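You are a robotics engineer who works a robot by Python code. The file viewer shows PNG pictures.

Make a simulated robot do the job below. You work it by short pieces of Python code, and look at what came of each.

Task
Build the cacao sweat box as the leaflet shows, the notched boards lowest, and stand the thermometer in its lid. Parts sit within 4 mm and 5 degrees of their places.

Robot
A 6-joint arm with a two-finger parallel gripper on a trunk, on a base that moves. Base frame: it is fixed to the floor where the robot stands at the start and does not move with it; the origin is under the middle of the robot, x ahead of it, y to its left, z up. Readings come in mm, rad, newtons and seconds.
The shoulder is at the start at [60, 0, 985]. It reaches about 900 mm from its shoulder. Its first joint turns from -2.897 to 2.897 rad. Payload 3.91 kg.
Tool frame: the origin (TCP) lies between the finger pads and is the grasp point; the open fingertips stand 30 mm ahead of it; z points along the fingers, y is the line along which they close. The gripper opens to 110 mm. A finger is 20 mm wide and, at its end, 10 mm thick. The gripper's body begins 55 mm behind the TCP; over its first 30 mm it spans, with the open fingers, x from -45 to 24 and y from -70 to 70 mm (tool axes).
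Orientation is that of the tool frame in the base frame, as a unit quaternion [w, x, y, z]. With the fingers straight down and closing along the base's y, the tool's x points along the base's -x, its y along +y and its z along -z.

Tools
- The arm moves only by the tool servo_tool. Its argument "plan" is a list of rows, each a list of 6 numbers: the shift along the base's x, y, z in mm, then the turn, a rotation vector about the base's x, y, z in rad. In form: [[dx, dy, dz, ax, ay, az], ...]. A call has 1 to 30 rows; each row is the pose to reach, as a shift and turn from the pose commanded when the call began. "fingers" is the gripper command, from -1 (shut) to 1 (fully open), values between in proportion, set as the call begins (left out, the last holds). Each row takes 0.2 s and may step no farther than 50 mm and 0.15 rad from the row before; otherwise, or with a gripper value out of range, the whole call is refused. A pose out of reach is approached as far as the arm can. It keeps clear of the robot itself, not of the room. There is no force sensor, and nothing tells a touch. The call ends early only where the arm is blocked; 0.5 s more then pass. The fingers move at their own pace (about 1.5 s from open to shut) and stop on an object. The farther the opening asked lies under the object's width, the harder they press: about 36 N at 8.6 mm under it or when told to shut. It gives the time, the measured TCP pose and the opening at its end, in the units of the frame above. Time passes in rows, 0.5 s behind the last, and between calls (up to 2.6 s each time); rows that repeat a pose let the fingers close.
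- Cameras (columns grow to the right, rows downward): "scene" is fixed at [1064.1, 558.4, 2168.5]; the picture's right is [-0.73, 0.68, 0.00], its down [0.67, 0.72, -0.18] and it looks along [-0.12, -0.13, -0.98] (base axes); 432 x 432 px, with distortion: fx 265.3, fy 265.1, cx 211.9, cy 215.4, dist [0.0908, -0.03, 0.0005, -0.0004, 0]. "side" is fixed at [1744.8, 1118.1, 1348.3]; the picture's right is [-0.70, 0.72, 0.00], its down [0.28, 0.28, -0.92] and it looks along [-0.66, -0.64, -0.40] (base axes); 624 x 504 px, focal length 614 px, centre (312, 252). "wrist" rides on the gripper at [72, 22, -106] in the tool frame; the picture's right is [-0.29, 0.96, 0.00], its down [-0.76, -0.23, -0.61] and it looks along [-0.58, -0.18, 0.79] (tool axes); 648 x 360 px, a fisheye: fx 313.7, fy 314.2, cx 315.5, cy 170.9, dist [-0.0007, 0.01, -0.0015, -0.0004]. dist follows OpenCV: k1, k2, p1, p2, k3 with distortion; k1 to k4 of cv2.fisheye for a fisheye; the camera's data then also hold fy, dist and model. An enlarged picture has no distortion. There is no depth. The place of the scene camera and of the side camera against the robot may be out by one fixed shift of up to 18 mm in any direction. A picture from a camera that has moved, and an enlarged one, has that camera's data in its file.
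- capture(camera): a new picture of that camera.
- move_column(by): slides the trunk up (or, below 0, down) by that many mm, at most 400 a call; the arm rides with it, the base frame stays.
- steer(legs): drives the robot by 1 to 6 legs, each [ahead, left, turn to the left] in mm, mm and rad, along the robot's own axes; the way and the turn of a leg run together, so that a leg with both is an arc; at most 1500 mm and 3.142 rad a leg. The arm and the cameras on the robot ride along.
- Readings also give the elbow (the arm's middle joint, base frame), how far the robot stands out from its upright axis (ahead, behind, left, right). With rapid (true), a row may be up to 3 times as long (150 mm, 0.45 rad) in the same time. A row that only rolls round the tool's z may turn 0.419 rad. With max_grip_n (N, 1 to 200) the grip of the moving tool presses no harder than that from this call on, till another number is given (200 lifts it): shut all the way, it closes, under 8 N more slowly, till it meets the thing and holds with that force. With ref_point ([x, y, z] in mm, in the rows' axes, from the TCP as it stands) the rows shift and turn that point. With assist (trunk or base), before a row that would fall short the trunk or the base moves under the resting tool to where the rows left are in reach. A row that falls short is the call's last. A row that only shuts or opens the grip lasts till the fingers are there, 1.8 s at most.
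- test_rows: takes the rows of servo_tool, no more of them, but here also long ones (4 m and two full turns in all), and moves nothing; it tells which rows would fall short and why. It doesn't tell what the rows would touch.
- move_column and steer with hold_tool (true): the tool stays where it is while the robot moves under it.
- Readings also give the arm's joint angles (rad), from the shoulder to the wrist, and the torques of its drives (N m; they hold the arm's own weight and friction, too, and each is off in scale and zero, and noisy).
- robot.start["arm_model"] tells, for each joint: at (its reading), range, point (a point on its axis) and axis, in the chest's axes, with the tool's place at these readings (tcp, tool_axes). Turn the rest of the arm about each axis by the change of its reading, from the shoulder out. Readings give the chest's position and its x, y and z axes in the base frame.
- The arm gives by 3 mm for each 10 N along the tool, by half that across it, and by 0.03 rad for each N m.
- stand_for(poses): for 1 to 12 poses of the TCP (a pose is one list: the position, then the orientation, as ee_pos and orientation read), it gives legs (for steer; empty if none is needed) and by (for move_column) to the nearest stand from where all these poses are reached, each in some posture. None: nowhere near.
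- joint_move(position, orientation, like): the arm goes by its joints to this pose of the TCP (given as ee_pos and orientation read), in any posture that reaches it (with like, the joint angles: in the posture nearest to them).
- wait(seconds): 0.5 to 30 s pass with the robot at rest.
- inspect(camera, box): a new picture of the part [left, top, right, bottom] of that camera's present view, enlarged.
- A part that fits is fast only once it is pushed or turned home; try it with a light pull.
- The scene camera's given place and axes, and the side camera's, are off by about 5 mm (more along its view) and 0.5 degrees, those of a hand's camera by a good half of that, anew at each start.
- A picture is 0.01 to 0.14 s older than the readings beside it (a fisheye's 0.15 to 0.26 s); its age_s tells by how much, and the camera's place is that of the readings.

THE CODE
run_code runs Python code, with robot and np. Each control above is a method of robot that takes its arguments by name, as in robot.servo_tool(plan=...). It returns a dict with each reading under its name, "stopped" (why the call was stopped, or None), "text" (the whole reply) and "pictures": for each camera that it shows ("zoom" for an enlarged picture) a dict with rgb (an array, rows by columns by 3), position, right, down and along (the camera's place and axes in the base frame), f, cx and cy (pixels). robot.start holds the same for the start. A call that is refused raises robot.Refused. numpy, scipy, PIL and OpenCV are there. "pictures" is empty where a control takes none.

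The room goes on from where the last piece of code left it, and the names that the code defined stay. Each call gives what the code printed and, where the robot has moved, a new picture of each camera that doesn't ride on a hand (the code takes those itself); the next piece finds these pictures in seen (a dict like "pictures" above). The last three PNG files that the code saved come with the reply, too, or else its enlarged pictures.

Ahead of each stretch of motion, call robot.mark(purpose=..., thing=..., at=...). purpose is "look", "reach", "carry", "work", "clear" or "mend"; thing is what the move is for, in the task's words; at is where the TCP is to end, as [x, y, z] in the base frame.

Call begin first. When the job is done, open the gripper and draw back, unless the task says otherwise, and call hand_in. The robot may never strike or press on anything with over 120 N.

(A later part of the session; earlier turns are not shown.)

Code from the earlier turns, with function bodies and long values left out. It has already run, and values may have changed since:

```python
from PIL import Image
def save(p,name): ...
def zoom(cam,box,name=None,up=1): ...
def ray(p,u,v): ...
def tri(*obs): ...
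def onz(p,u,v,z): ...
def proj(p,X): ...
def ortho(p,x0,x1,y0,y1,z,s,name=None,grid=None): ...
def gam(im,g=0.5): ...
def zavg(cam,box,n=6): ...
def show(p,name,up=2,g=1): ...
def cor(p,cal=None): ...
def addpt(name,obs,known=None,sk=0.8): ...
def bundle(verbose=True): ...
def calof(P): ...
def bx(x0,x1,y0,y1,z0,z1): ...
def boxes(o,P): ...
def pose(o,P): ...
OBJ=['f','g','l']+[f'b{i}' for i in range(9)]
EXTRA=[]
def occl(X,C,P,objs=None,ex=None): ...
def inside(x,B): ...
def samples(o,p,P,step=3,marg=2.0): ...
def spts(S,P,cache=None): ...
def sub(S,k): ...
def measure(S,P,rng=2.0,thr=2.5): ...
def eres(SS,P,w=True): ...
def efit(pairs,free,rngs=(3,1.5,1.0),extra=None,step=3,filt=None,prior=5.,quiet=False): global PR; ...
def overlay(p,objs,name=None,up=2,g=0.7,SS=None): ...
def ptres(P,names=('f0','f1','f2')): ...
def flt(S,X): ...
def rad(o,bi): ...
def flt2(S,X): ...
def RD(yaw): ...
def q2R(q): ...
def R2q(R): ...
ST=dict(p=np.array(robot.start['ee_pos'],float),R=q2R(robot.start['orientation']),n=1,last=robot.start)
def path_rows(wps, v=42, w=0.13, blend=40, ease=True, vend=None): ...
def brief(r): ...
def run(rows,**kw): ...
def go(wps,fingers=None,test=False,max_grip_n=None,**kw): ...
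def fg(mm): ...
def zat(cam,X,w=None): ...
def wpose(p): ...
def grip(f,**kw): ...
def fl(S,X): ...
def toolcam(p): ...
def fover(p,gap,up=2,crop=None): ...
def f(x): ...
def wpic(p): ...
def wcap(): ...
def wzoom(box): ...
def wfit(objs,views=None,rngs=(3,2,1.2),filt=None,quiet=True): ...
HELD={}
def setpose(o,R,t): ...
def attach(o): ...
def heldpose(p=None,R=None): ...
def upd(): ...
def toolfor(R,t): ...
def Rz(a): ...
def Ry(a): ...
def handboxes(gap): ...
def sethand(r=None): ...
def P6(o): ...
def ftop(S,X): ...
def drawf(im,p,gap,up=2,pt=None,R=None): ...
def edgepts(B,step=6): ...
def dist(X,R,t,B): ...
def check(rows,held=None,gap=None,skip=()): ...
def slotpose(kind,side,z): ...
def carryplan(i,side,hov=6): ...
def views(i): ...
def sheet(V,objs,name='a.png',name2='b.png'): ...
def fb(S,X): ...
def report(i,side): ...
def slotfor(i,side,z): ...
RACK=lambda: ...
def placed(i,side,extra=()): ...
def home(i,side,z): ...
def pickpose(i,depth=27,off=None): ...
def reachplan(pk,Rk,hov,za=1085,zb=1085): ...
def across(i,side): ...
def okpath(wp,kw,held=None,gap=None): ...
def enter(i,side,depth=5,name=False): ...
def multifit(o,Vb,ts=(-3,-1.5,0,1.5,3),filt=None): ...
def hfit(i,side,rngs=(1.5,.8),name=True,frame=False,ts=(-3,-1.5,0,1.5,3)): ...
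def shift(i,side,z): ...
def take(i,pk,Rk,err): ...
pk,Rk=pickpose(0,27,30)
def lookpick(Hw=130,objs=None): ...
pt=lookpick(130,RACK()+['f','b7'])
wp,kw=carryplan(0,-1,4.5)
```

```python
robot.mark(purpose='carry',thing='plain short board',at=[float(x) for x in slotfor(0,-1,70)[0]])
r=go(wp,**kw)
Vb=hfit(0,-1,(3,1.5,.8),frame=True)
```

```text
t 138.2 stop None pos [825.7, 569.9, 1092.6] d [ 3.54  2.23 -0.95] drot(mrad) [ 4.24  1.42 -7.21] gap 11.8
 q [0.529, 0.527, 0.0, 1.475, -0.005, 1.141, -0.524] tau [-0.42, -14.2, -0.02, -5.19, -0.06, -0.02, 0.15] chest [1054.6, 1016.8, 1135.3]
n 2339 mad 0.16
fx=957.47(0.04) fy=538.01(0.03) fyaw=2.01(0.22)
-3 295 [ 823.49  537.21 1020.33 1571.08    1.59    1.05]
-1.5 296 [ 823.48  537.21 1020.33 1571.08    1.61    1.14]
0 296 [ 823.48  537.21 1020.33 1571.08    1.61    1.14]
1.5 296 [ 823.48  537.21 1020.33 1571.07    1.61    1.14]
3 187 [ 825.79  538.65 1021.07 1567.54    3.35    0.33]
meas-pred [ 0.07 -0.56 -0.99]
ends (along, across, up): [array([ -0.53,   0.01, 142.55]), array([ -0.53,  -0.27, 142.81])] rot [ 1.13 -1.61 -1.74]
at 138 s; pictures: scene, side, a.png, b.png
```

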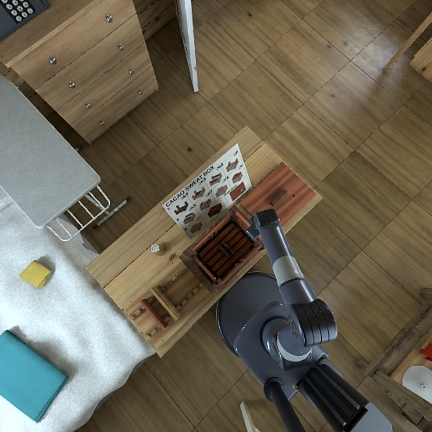

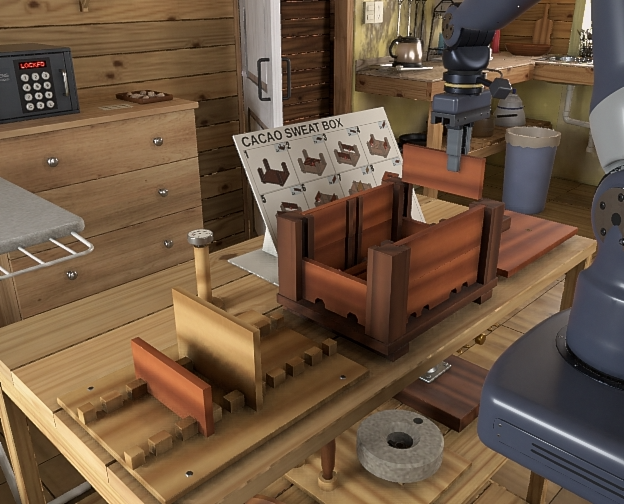

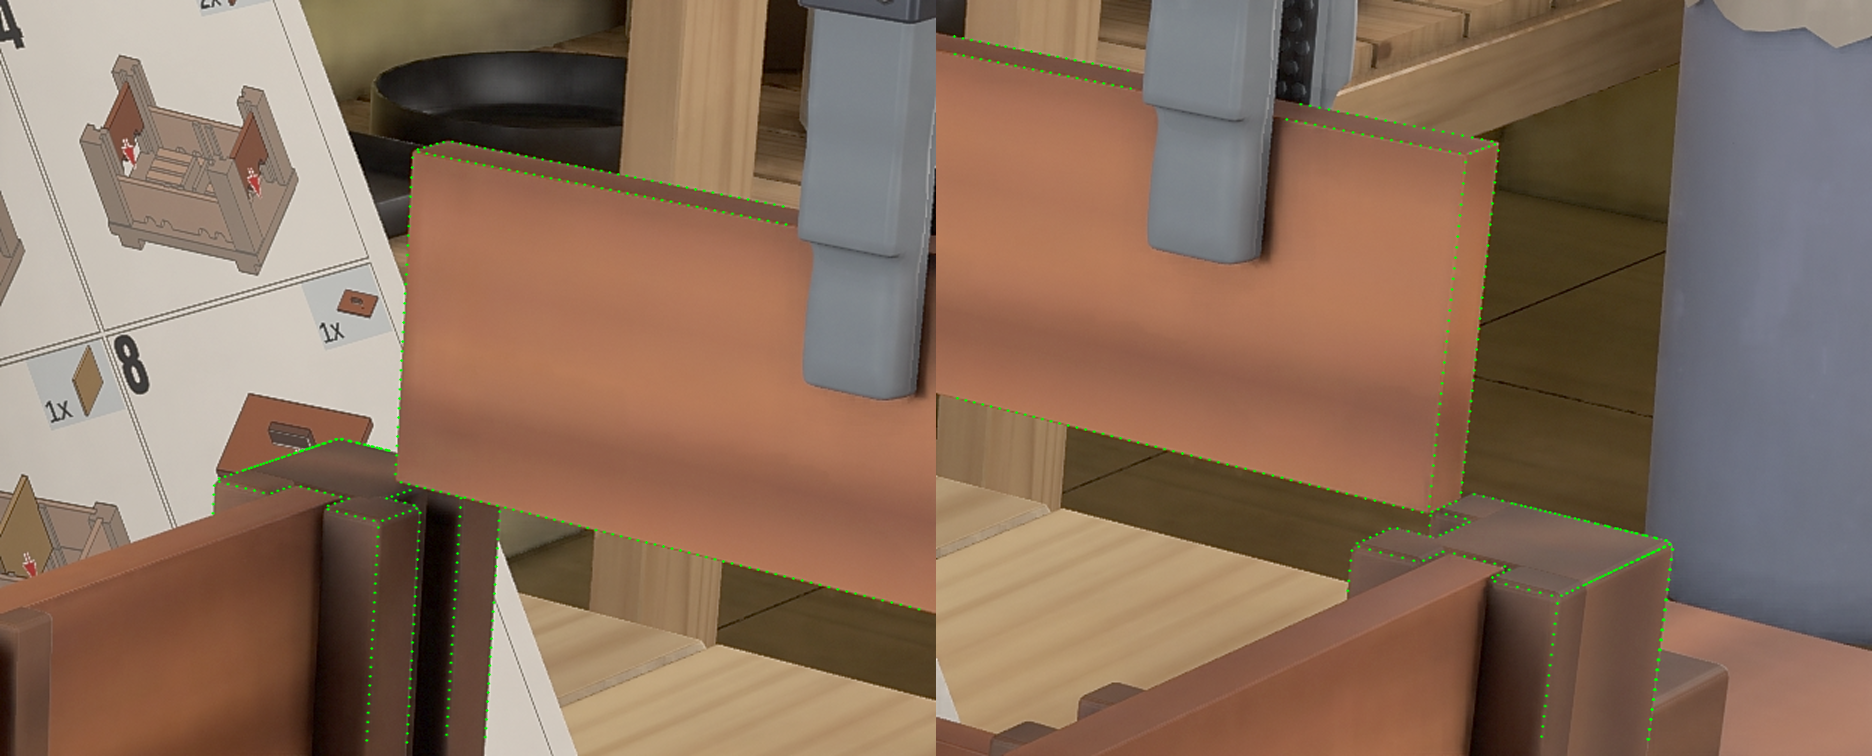

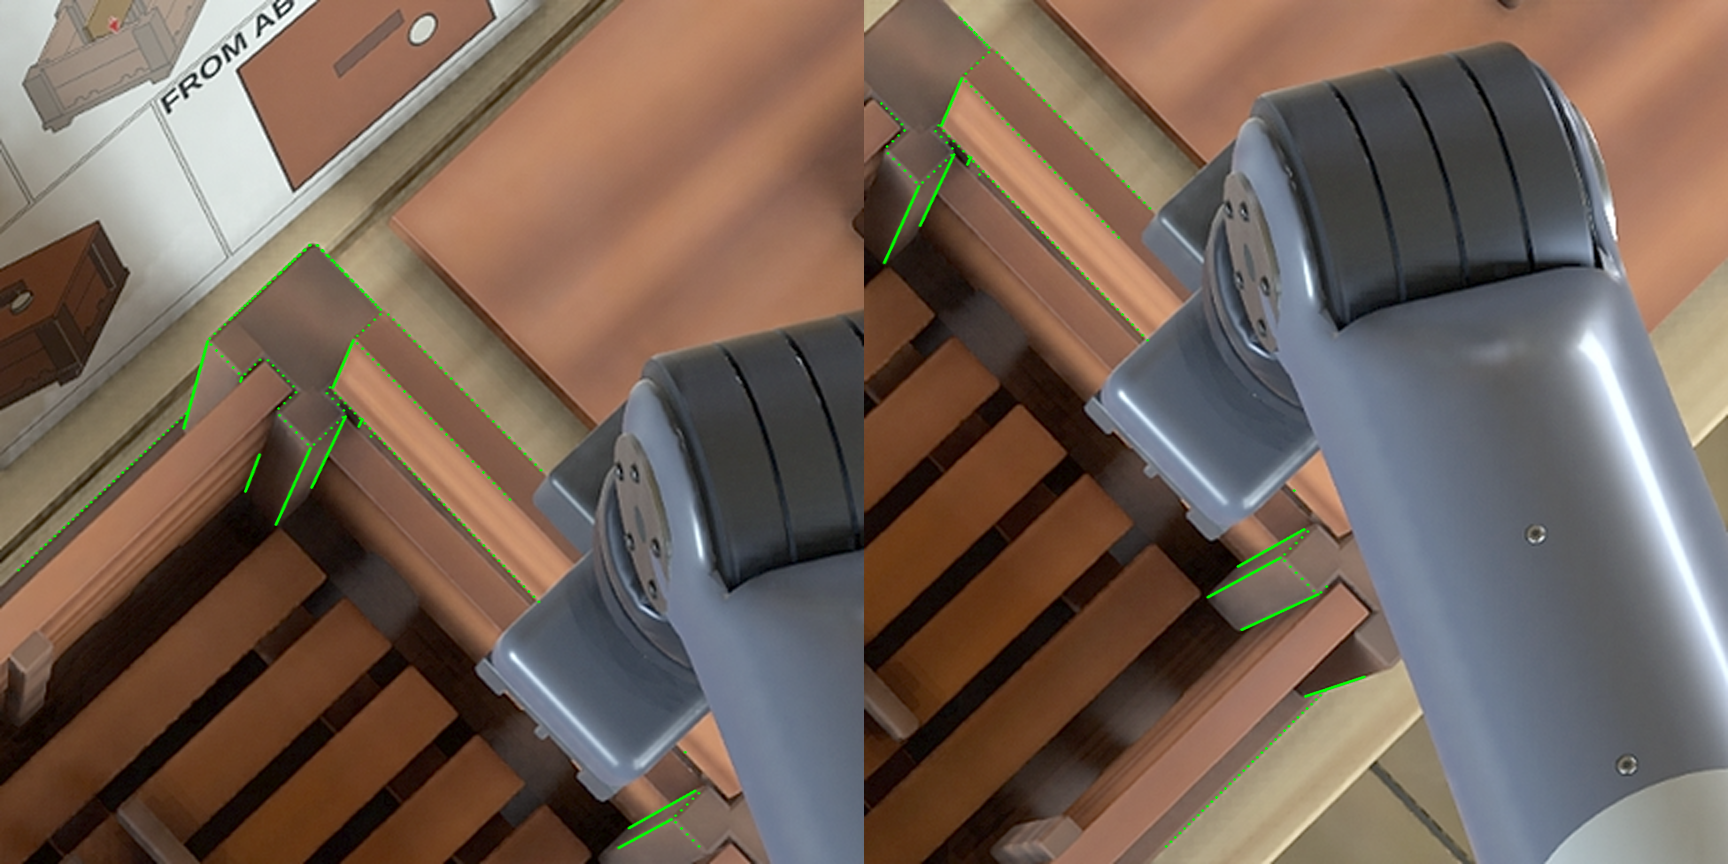

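```python
if enter(0,-1):
    Vb=home(0,-1,69.0)
    pk,Rk=pickpose(6,27,30);wp,kw=reachplan(pk,Rk,36,1098,1055);kw['blend']=[40,50]
    okpath(wp,kw,None,26)
```

```text
t 139.1 stop None pos [825.6, 571.1, 1081.2] d [ 3.57  2.9  -3.83] drot(mrad) [ 5.66  0.   -7.21] gap 11.8
 q [0.531, 0.539, 0.0, 1.487, -0.005, 1.117, -0.524] tau [-0.26, -14.75, -0.08, -5.24, -0.03, 0.0, 0.1] chest [1054.5, 1016.8, 1135.3]
-3 270 [ 823.45  537.54 1011.99 1570.81    0.8     1.38]
-1.5 277 [ 823.44  537.54 1011.99 1570.72    0.8     1.65]
0 277 [ 823.44  537.54 1011.99 1570.72    0.8     1.65]
1.5 277 [ 823.44  537.54 1011.99 1570.72    0.8     1.65]
3 266 [ 823.46  537.59 1012.02 1570.74    0.76    3.27]
meas-pred [ 0.08 -0.2   0.18]
ends (along, across, up): [array([ -0.2 ,   0.09, 134.27]), array([ -0.2 ,  -0.25, 134.4 ])] rot [ 1.65 -0.8  -2.09]
entered True [np.float64(-4.889375721574652), np.float64(-4.760503791083465)]
t 140.4 stop None pos [825.0, 572.0, 1018.9] d [ 3.23  3.55 -0.77] drot(mrad) [ 4.64  2.24 -8.25] gap 11.8
 q [0.532, 0.642, 0.0, 1.553, -0.005, 0.948, -0.525] tau [0.86, -14.33, -0.05, -4.77, 0.02, -0.07, 0.05] chest [1054.6, 1016.9, 1135.3]
n 2604 mad 0.16
fx=957.47(0.04) fy=537.98(0.03) fyaw=2.12(0.22)
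-3 108 [ 822.98  538.45  947.48 1570.14   -0.14    1.07]
-1.5 176 [ 823.06  538.49  947.57 1565.91    1.2     3.32]
0 170 [ 823.06  538.49  947.57 1565.85    1.22    3.31]
1.5 170 [ 823.06  538.49  947.57 1565.86    1.2     3.32]
3 144 [ 823.3   538.61  947.74 1560.9     3.3     7.66]
meas-pred [-0.21  0.72  0.93]
ends (along, across, up): [array([ 0.8 ,  0.85, 69.82]), array([ 0.79, -0.27, 70.01])] rot [ 3.32 -1.2  -7.  ]
19 every row is in reach
0:z1036 h5b0 | 1:z1068 h6b0 | 2:z1095 h30b0 | 3:z1093 h49b0 | 4:z1090 h62b8 | 5:z1086 h61b8 | 6:z1083 h60b8 | 7:z1080 h51f | 8:z1077 h50f | 9:z1074 h49f | 10:z1071 h53f | 11:z1068 h78f | 12:z1064 h69b4 | 13:z1061 h62b4 | 14:z1058 h58b4 | 15:z1038 h52b4 | 16:z1000 h44b4 | 17:z974 h23b6 | 18:z961 h11b6
at 140 s; pictures: scene, side, a.png, b.png
```

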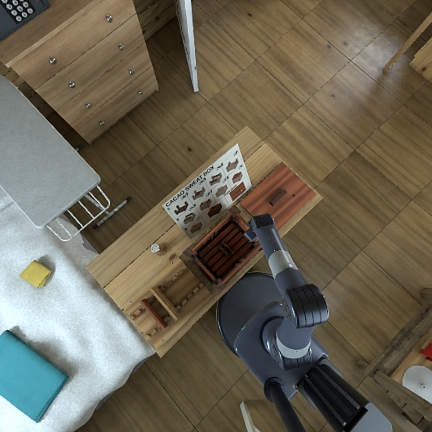

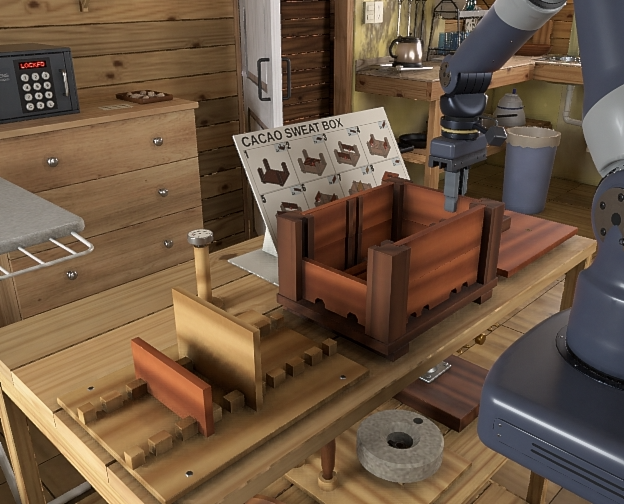

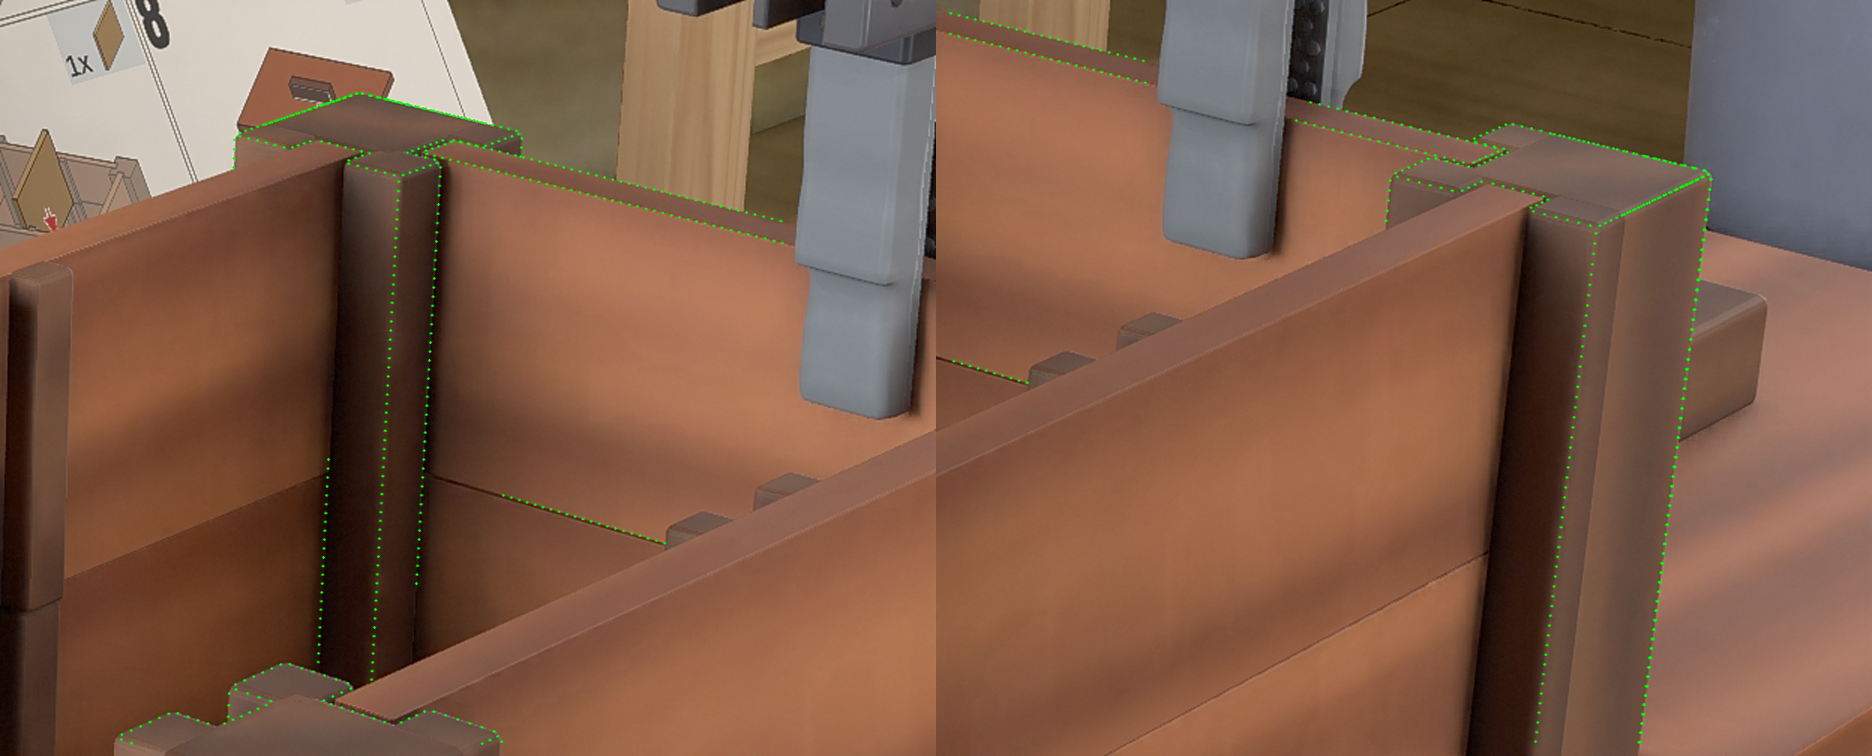

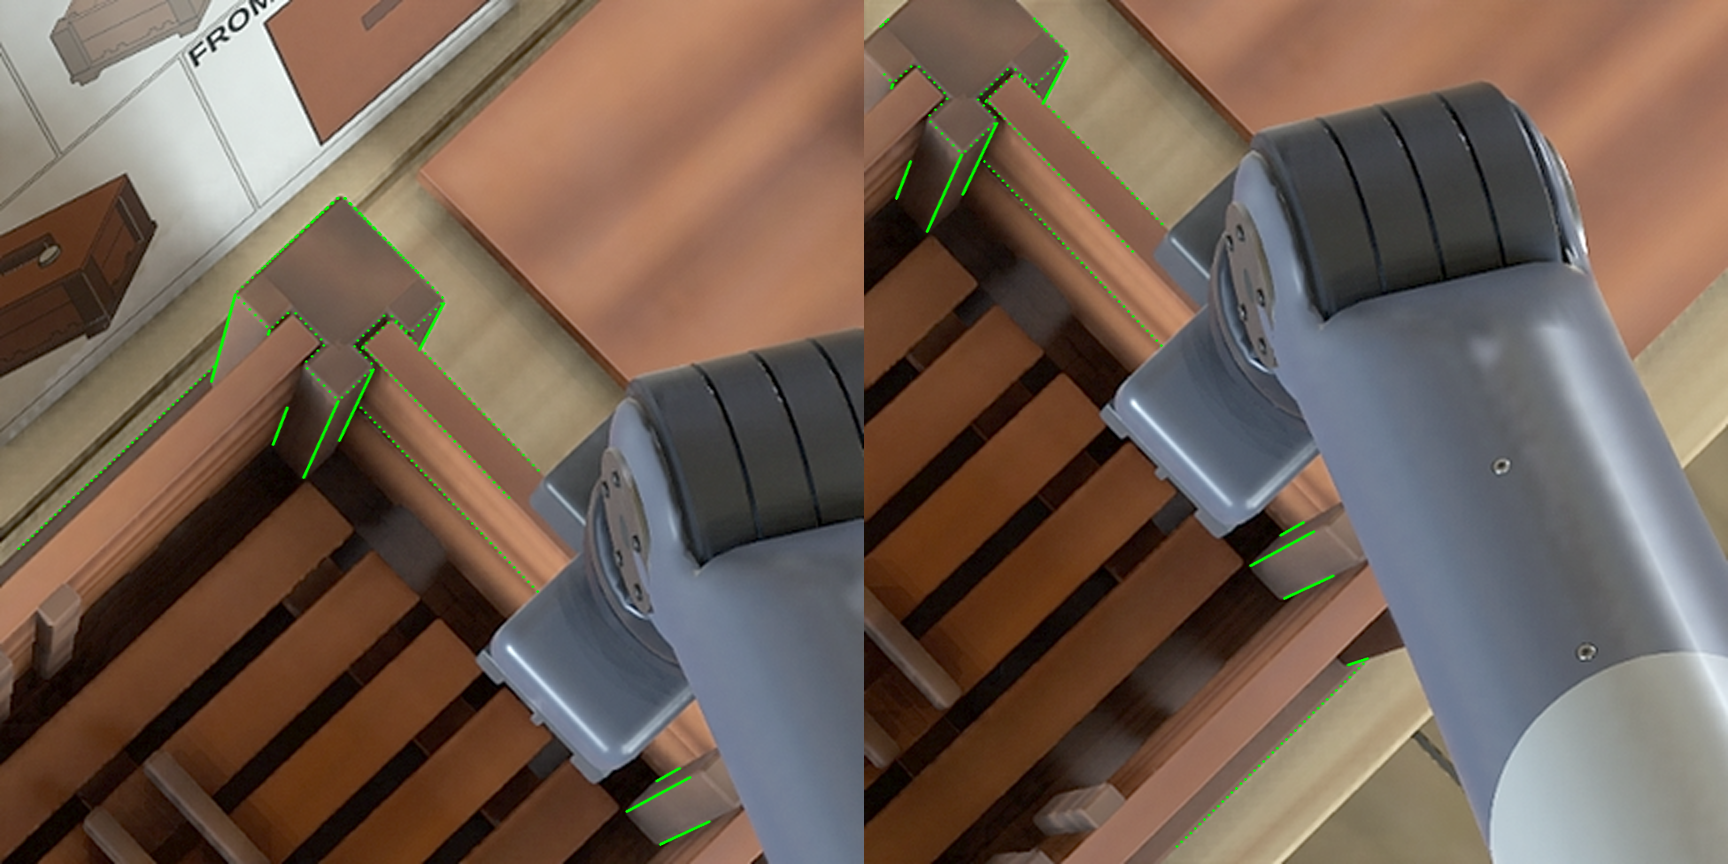

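```python
robot.mark(purpose='clear',thing='plain short board',at=[float(x) for x in ST['p']+[0,0,80]])
r=grip(fg(28))
pk,Rk=pickpose(6,26,30);wp,kw=reachplan(pk+[.6,-.3,0],Rk,0,1098,1055);kw['blend']=[40,50]
okpath(wp,kw,None,28)
robot.mark(purpose='reach',thing='plain short board',at=[float(x) for x in pk])
r=go(wp,**kw)
pt=lookpick(130);Vb=placed(0,-1)
```

```text
t 141.1 stop None pos [825.1, 571.1, 1017.2] d [ 3.33  2.65 -2.47] drot(mrad) [ 3.23  0.83 -8.25] gap 28.6
 q [0.534, 0.646, 0.0, 1.553, -0.003, 0.946, -0.527] tau [0.45, -15.23, 0.03, -4.62, -0.04, 0.14, 0.05] chest [1054.5, 1016.8, 1135.3]
20 every row is in reach
0:z1036 h6b0 | 1:z1068 h7b0 | 2:z1095 h30b0 | 3:z1093 h48b0 | 4:z1090 h62b8 | 5:z1087 h61b8 | 6:z1084 h60b8 | 7:z1080 h51f | 8:z1077 h50f | 9:z1074 h49f | 10:z1071 h51f | 11:z1068 h74f | 12:z1065 h71b4 | 13:z1062 h62b4 | 14:z1059 h59b4 | 15:z1042 h52b4 | 16:z1004 h44b4 | 17:z965 h15b6 | 18:z939 h7b6 | 19:z926 h7b6
t 146.2 stop None pos [1397.3, 556.9, 922.8] d [ 3.    3.47 -2.93] drot(mrad) [ 4.24  1.42 -6.97] gap 28.6
 q [-0.71, 0.976, 0.0, 1.276, 0.002, 0.894, 0.712] tau [0.3, -19.98, -0.09, -4.14, -0.03, -0.03, 0.07] chest [1056.5, 1016.7, 1135.0]
wrist fit mad 0.18 tcp-cmd [-1.07  1.11  0.59] rot [ 0.57  0.23 -1.55]
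n 931 mad 0.07
b0x=823.02(0.07) b0y=538.38(0.21) b0z=947.63(0.04) b0yaw=1567.28(1.21) b0rx=0.58(0.93) b0ry=1.51(1.40)
ends (along, across, up): [array([ 0.68,  0.78, 69.93]), array([ 0.68, -0.13, 70.03])] rot [ 1.51 -0.58 -5.64]
at 146 s; pictures: scene, side, a.png, b.png
```

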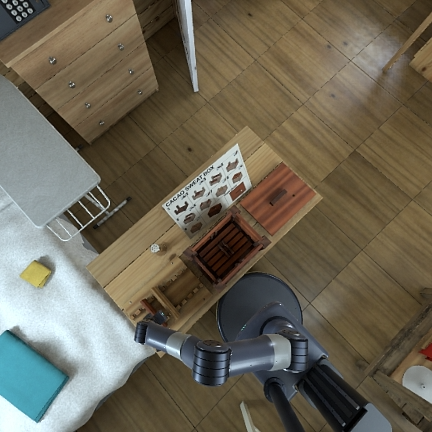

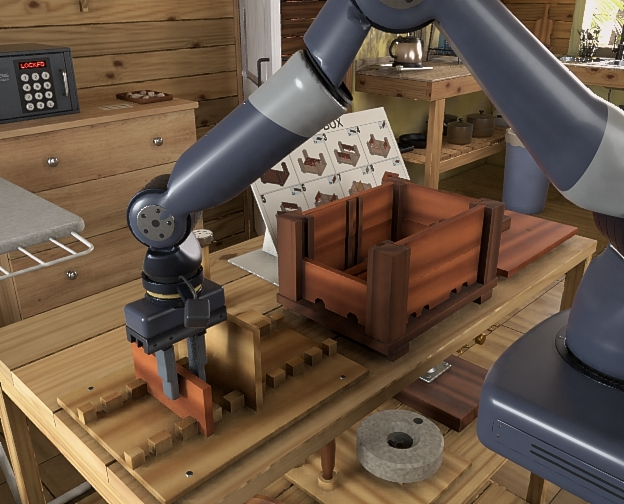

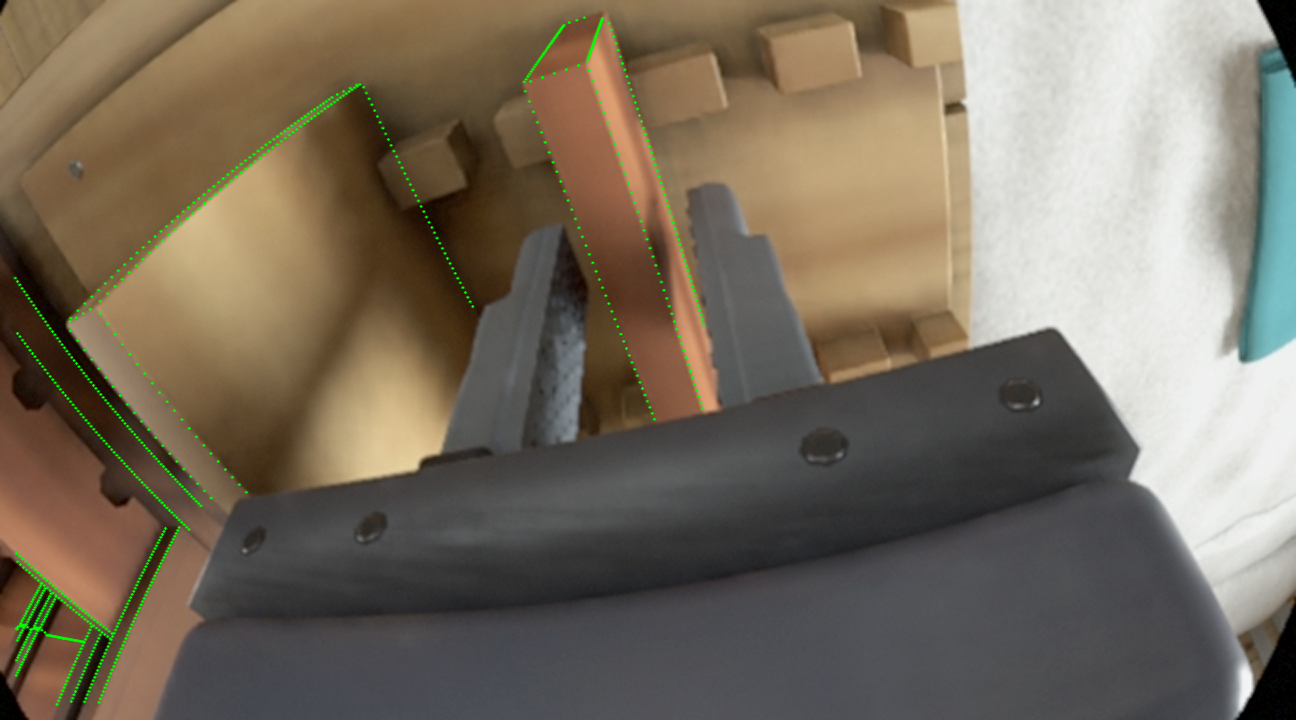

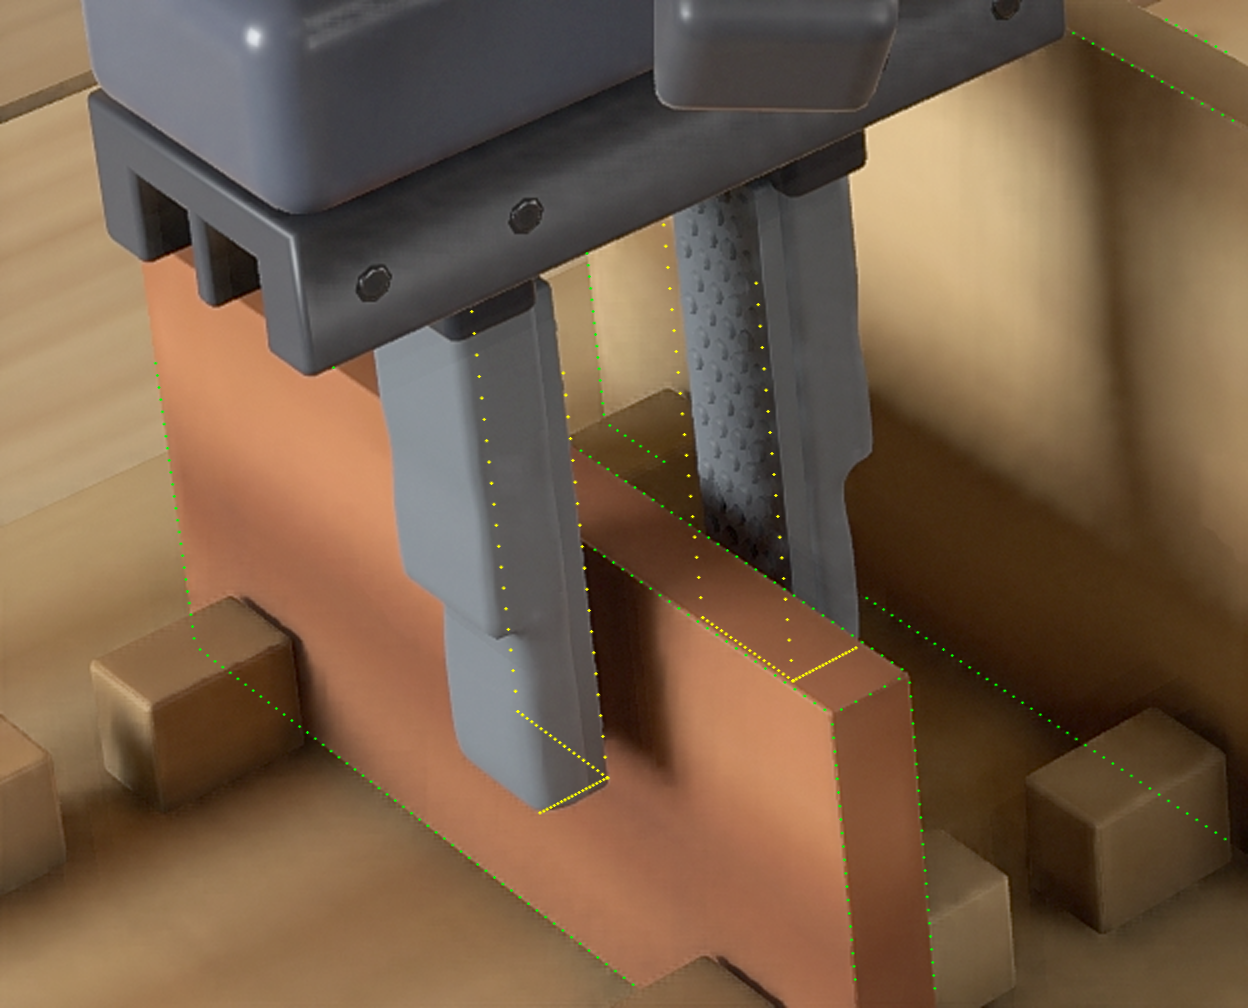

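```python
err=pt-ST['p']
r=grip(-1);attach('b6');HELD['t'][1]=0;HELD['t'][2]+=0.5
assert 9<r['finger_gap']<13
wp,kw=carryplan(6,1,5);okpath(wp,kw,'b6')
robot.mark(purpose='carry',thing='plain short board',at=[float(x) for x in slotfor(6,1,70)[0]])
r=go(wp,**kw)
Vb=hfit(6,1,(3,1.5,.8),frame=True)
```

```text
t 147.0 stop None pos [1397.7, 556.8, 923.1] d [ 3.4   3.37 -2.63] drot(mrad) [ 4.24  1.42 -6.97] gap 11.5
 q [-0.71, 0.976, 0.0, 1.274, 0.002, 0.895, 0.712] tau [0.12, -19.66, -0.28, -4.21, -0.02, 0.09, 0.12] chest [1056.6, 1016.6, 1135.0]
15 every row is in reach
0:z941 h16b4 o63b4 | 1:z972 h37b4 o63b4 | 2:z1011 h51b4 o63b4 | 3:z1051 h59b4 o63b4 | 4:z1091 h84b4 o66b4 | 5:z1126 h113b4 o82b4 | 6:z1135 h131b4 o91b4 | 7:z1134 h135b4 o91b4 | 8:z1133 h135b4 o93b4 | 9:z1132 h131f o109f | 10:z1131 h105f o73f | 11:z1130 h91f o45f | 12:z1127 h87f o37f | 13:z1108 h70f o17f | 14:z1096 h59f o5f
t 151.1 stop None pos [1094.0, 571.1, 1092.8] d [ 2.48  3.14 -2.82] drot(mrad) [ 4.24  1.42 -7.77] gap 11.5
 q [-0.106, 0.382, 0.0, 1.681, -0.003, 1.084, 0.11] tau [-0.21, -11.58, -0.04, -5.42, -0.03, -0.03, 0.12] chest [1055.1, 1019.0, 1134.7]
n 2125 mad 0.16
fx=957.48(0.04) fy=537.96(0.03) fyaw=1.15(0.20)
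-3 190 [1090.17  535.72 1020.89 1572.02    0.91   -2.58]
-1.5 252 [1090.78  536.38 1021.24 1570.63    1.45    1.4 ]
0 251 [1090.78  536.38 1021.24 1570.64    1.45    1.41]
1.5 251 [1090.79  536.39 1021.24 1570.62    1.47    1.33]
3 179 [1091.88  537.32 1021.72 1568.96    2.72   -1.71]
meas-pred [-0.8  -1.88 -0.57]
ends (along, across, up): [array([ -1.73,   0.93, 143.47]), array([ -1.73,   0.72, 143.71])] rot [ 1.39 -1.45 -1.31]
at 151 s; pictures: scene, side, a.png, b.png
```

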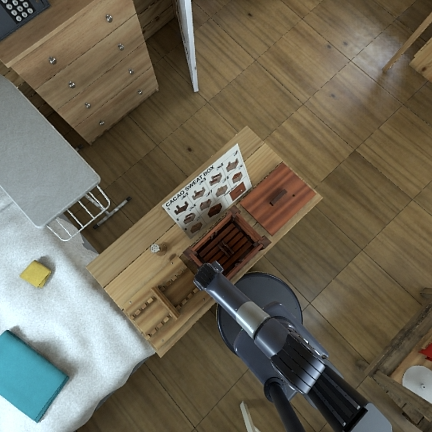

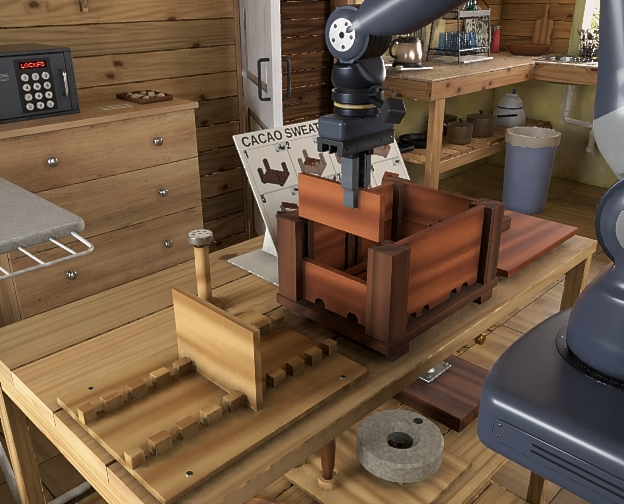

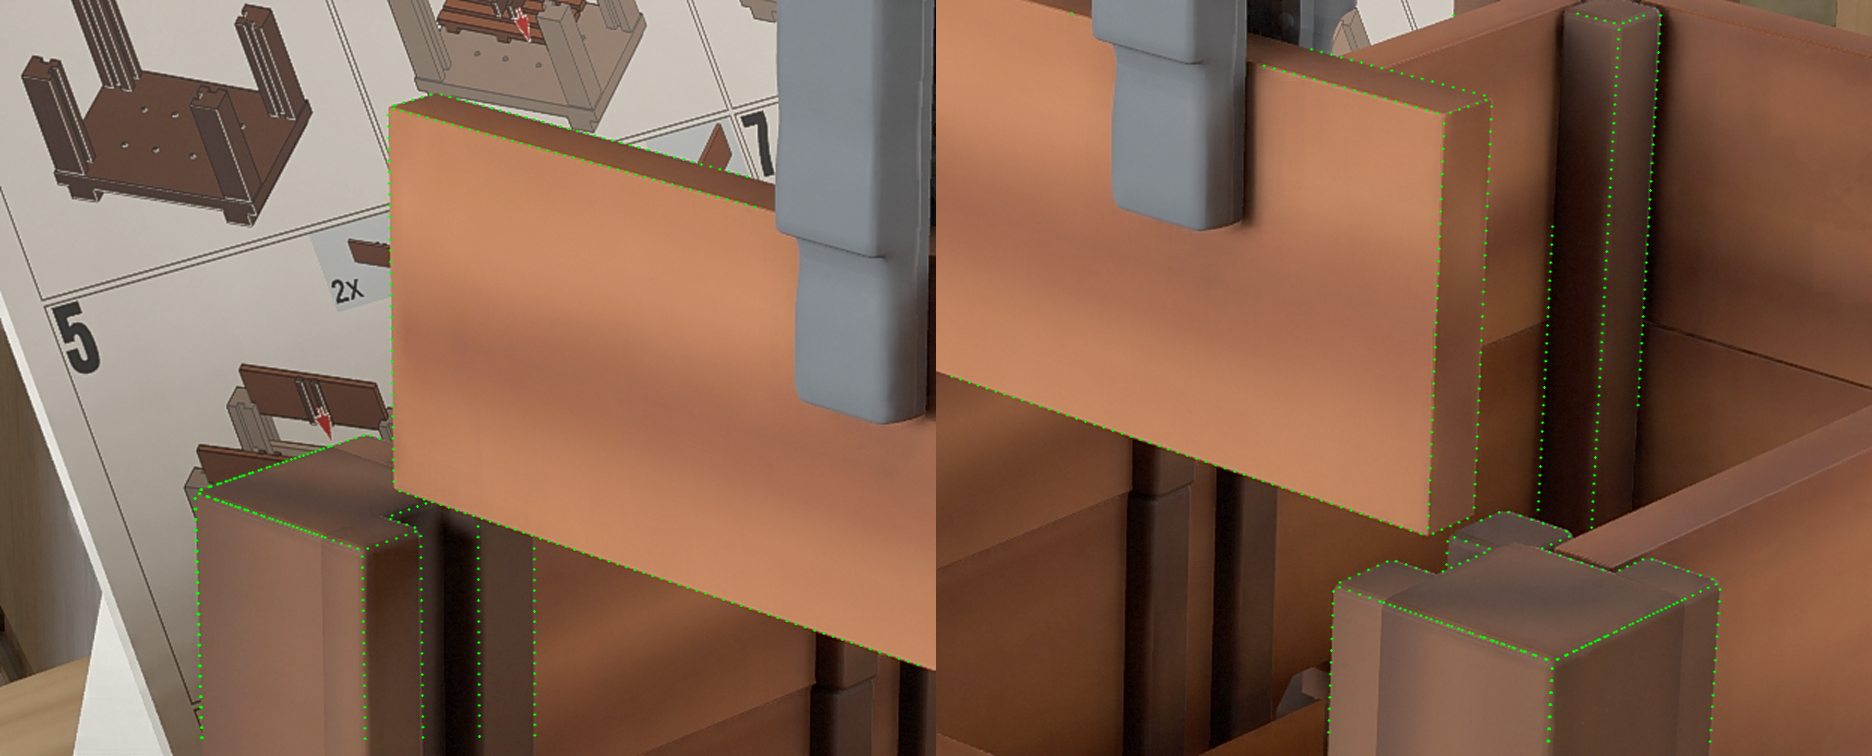

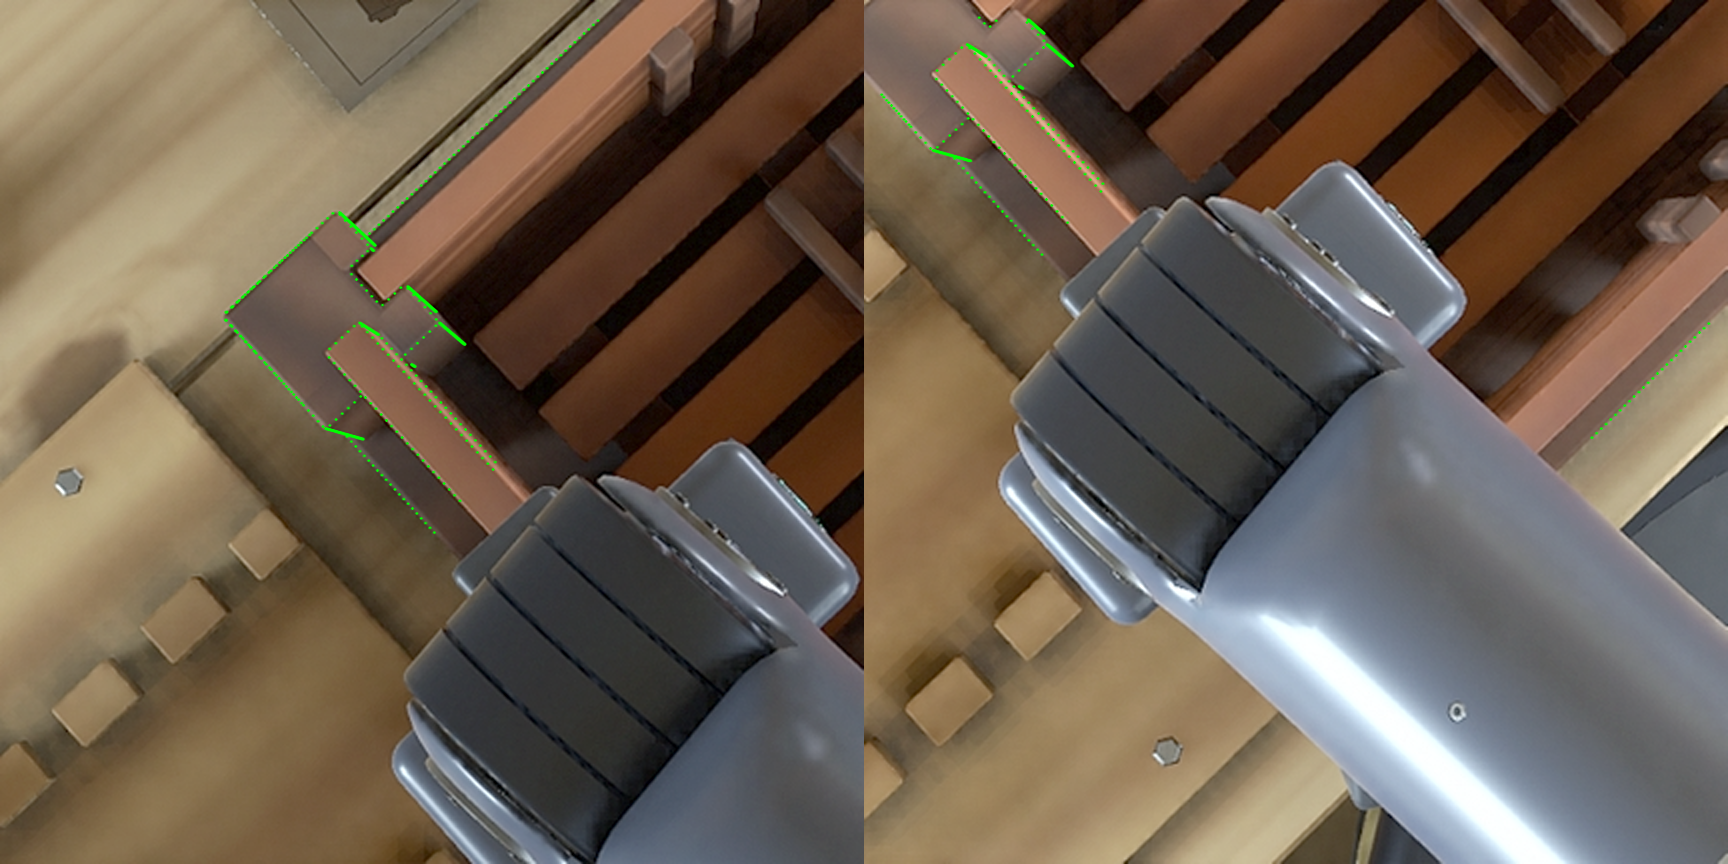

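```python
r=shift(6,1,2.4)
Vb=hfit(6,1,(2,.8),name=False)
a,b=across(6,1)
if a<1.1 and b<1.2:
    if enter(6,1): Vb=home(6,1,69.0)
else: sheet(Vb,['f','b6'])
```

```text
t 151.6 stop None pos [1094.8, 571.1, 1090.4] d [ 2.5   1.41 -3.19] drot(mrad) [ 4.24  1.42 -9.08] gap 11.5
 q [-0.11, 0.382, 0.0, 1.688, -0.003, 1.077, 0.113] tau [-0.16, -12.24, -0.07, -5.08, -0.04, -0.01, 0.1] chest [1055.2, 1019.0, 1134.7]
-3 188 [1091.38  537.08 1019.07 1572.04    0.97   -2.17]
-1.5 253 [1091.99  537.73 1019.42 1570.6     1.59    1.42]
0 253 [1092.    537.73 1019.42 1570.6     1.58    1.47]
1.5 253 [1092.    537.73 1019.42 1570.59    1.59    1.42]
3 175 [1093.29  538.91 1020.03 1568.4     2.96    0.74]
meas-pred [ 0.39 -0.38  0.2 ]
ends (along, across, up): [array([ -0.38,  -0.28, 141.64]), array([ -0.39,  -0.5 , 141.89])] rot [ 1.41 -1.59 -1.34]
t 152.5 stop None pos [1096.2, 570.6, 1083.8] d [ 4.29  0.52 -2.19] drot(mrad) [ 4.24  1.42 -9.08] gap 11.5
 q [-0.108, 0.394, 0.0, 1.698, -0.003, 1.056, 0.113] tau [0.25, -11.83, 0.0, -5.08, -0.03, -0.03, 0.09] chest [1055.1, 1018.9, 1134.7]
-3 167 [1091.13  536.85 1012.11 1572.13   -0.06   -1.62]
-1.5 243 [1091.92  537.64 1012.53 1570.46    0.71    1.34]
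0 243 [1091.92  537.64 1012.54 1570.47    0.7     1.35]
1.5 245 [1091.93  537.64 1012.54 1570.46    0.71    1.31]
3 169 [1093.2   538.81 1013.15 1568.27    1.96    0.94]
meas-pred [ 0.33 -0.47  0.72]
ends (along, across, up): [array([ -0.47,  -0.21, 134.83]), array([ -0.47,  -0.44, 134.94])] rot [ 1.31 -0.71 -1.48]
entered True [np.float64(-4.334199441831174), np.float64(-4.219815372187327)]
t 153.9 stop None pos [1094.0, 573.2, 1020.2] d [2.56 2.6  0.12] drot(mrad) [ 4.6   2.08 -9.82] gap 11.5
 q [-0.106, 0.515, 0.0, 1.77, -0.003, 0.864, 0.112] tau [0.27, -12.09, -0.17, -3.91, -0.01, 0.02, 0.08] chest [1055.1, 1019.0, 1134.7]
n 2415 mad 0.14
fx=957.45(0.03) fy=537.98(0.03) fyaw=1.27(0.17)
-3 93 [1089.99  538.45  947.7  1571.04   -1.45   19.65]
-1.5 98 [1089.99  538.46  947.71 1570.78   -1.31   19.87]
0 132 [1091.13  538.47  947.73 1571.84   -1.61    3.04]
1.5 144 [1091.36  538.49  947.81 1573.27   -2.42    0.57]
3 156 [1091.39  538.87  947.84 1574.17   -2.86    0.92]
meas-pred [-0.14  0.74  1.2 ]
ends (along, across, up): [array([ 0.73,  0.01, 70.42]), array([ 0.73,  0.35, 69.96])] rot [0.93 2.86 2.1 ]
at 154 s; pictures: scene, side, a.png, b.png
```

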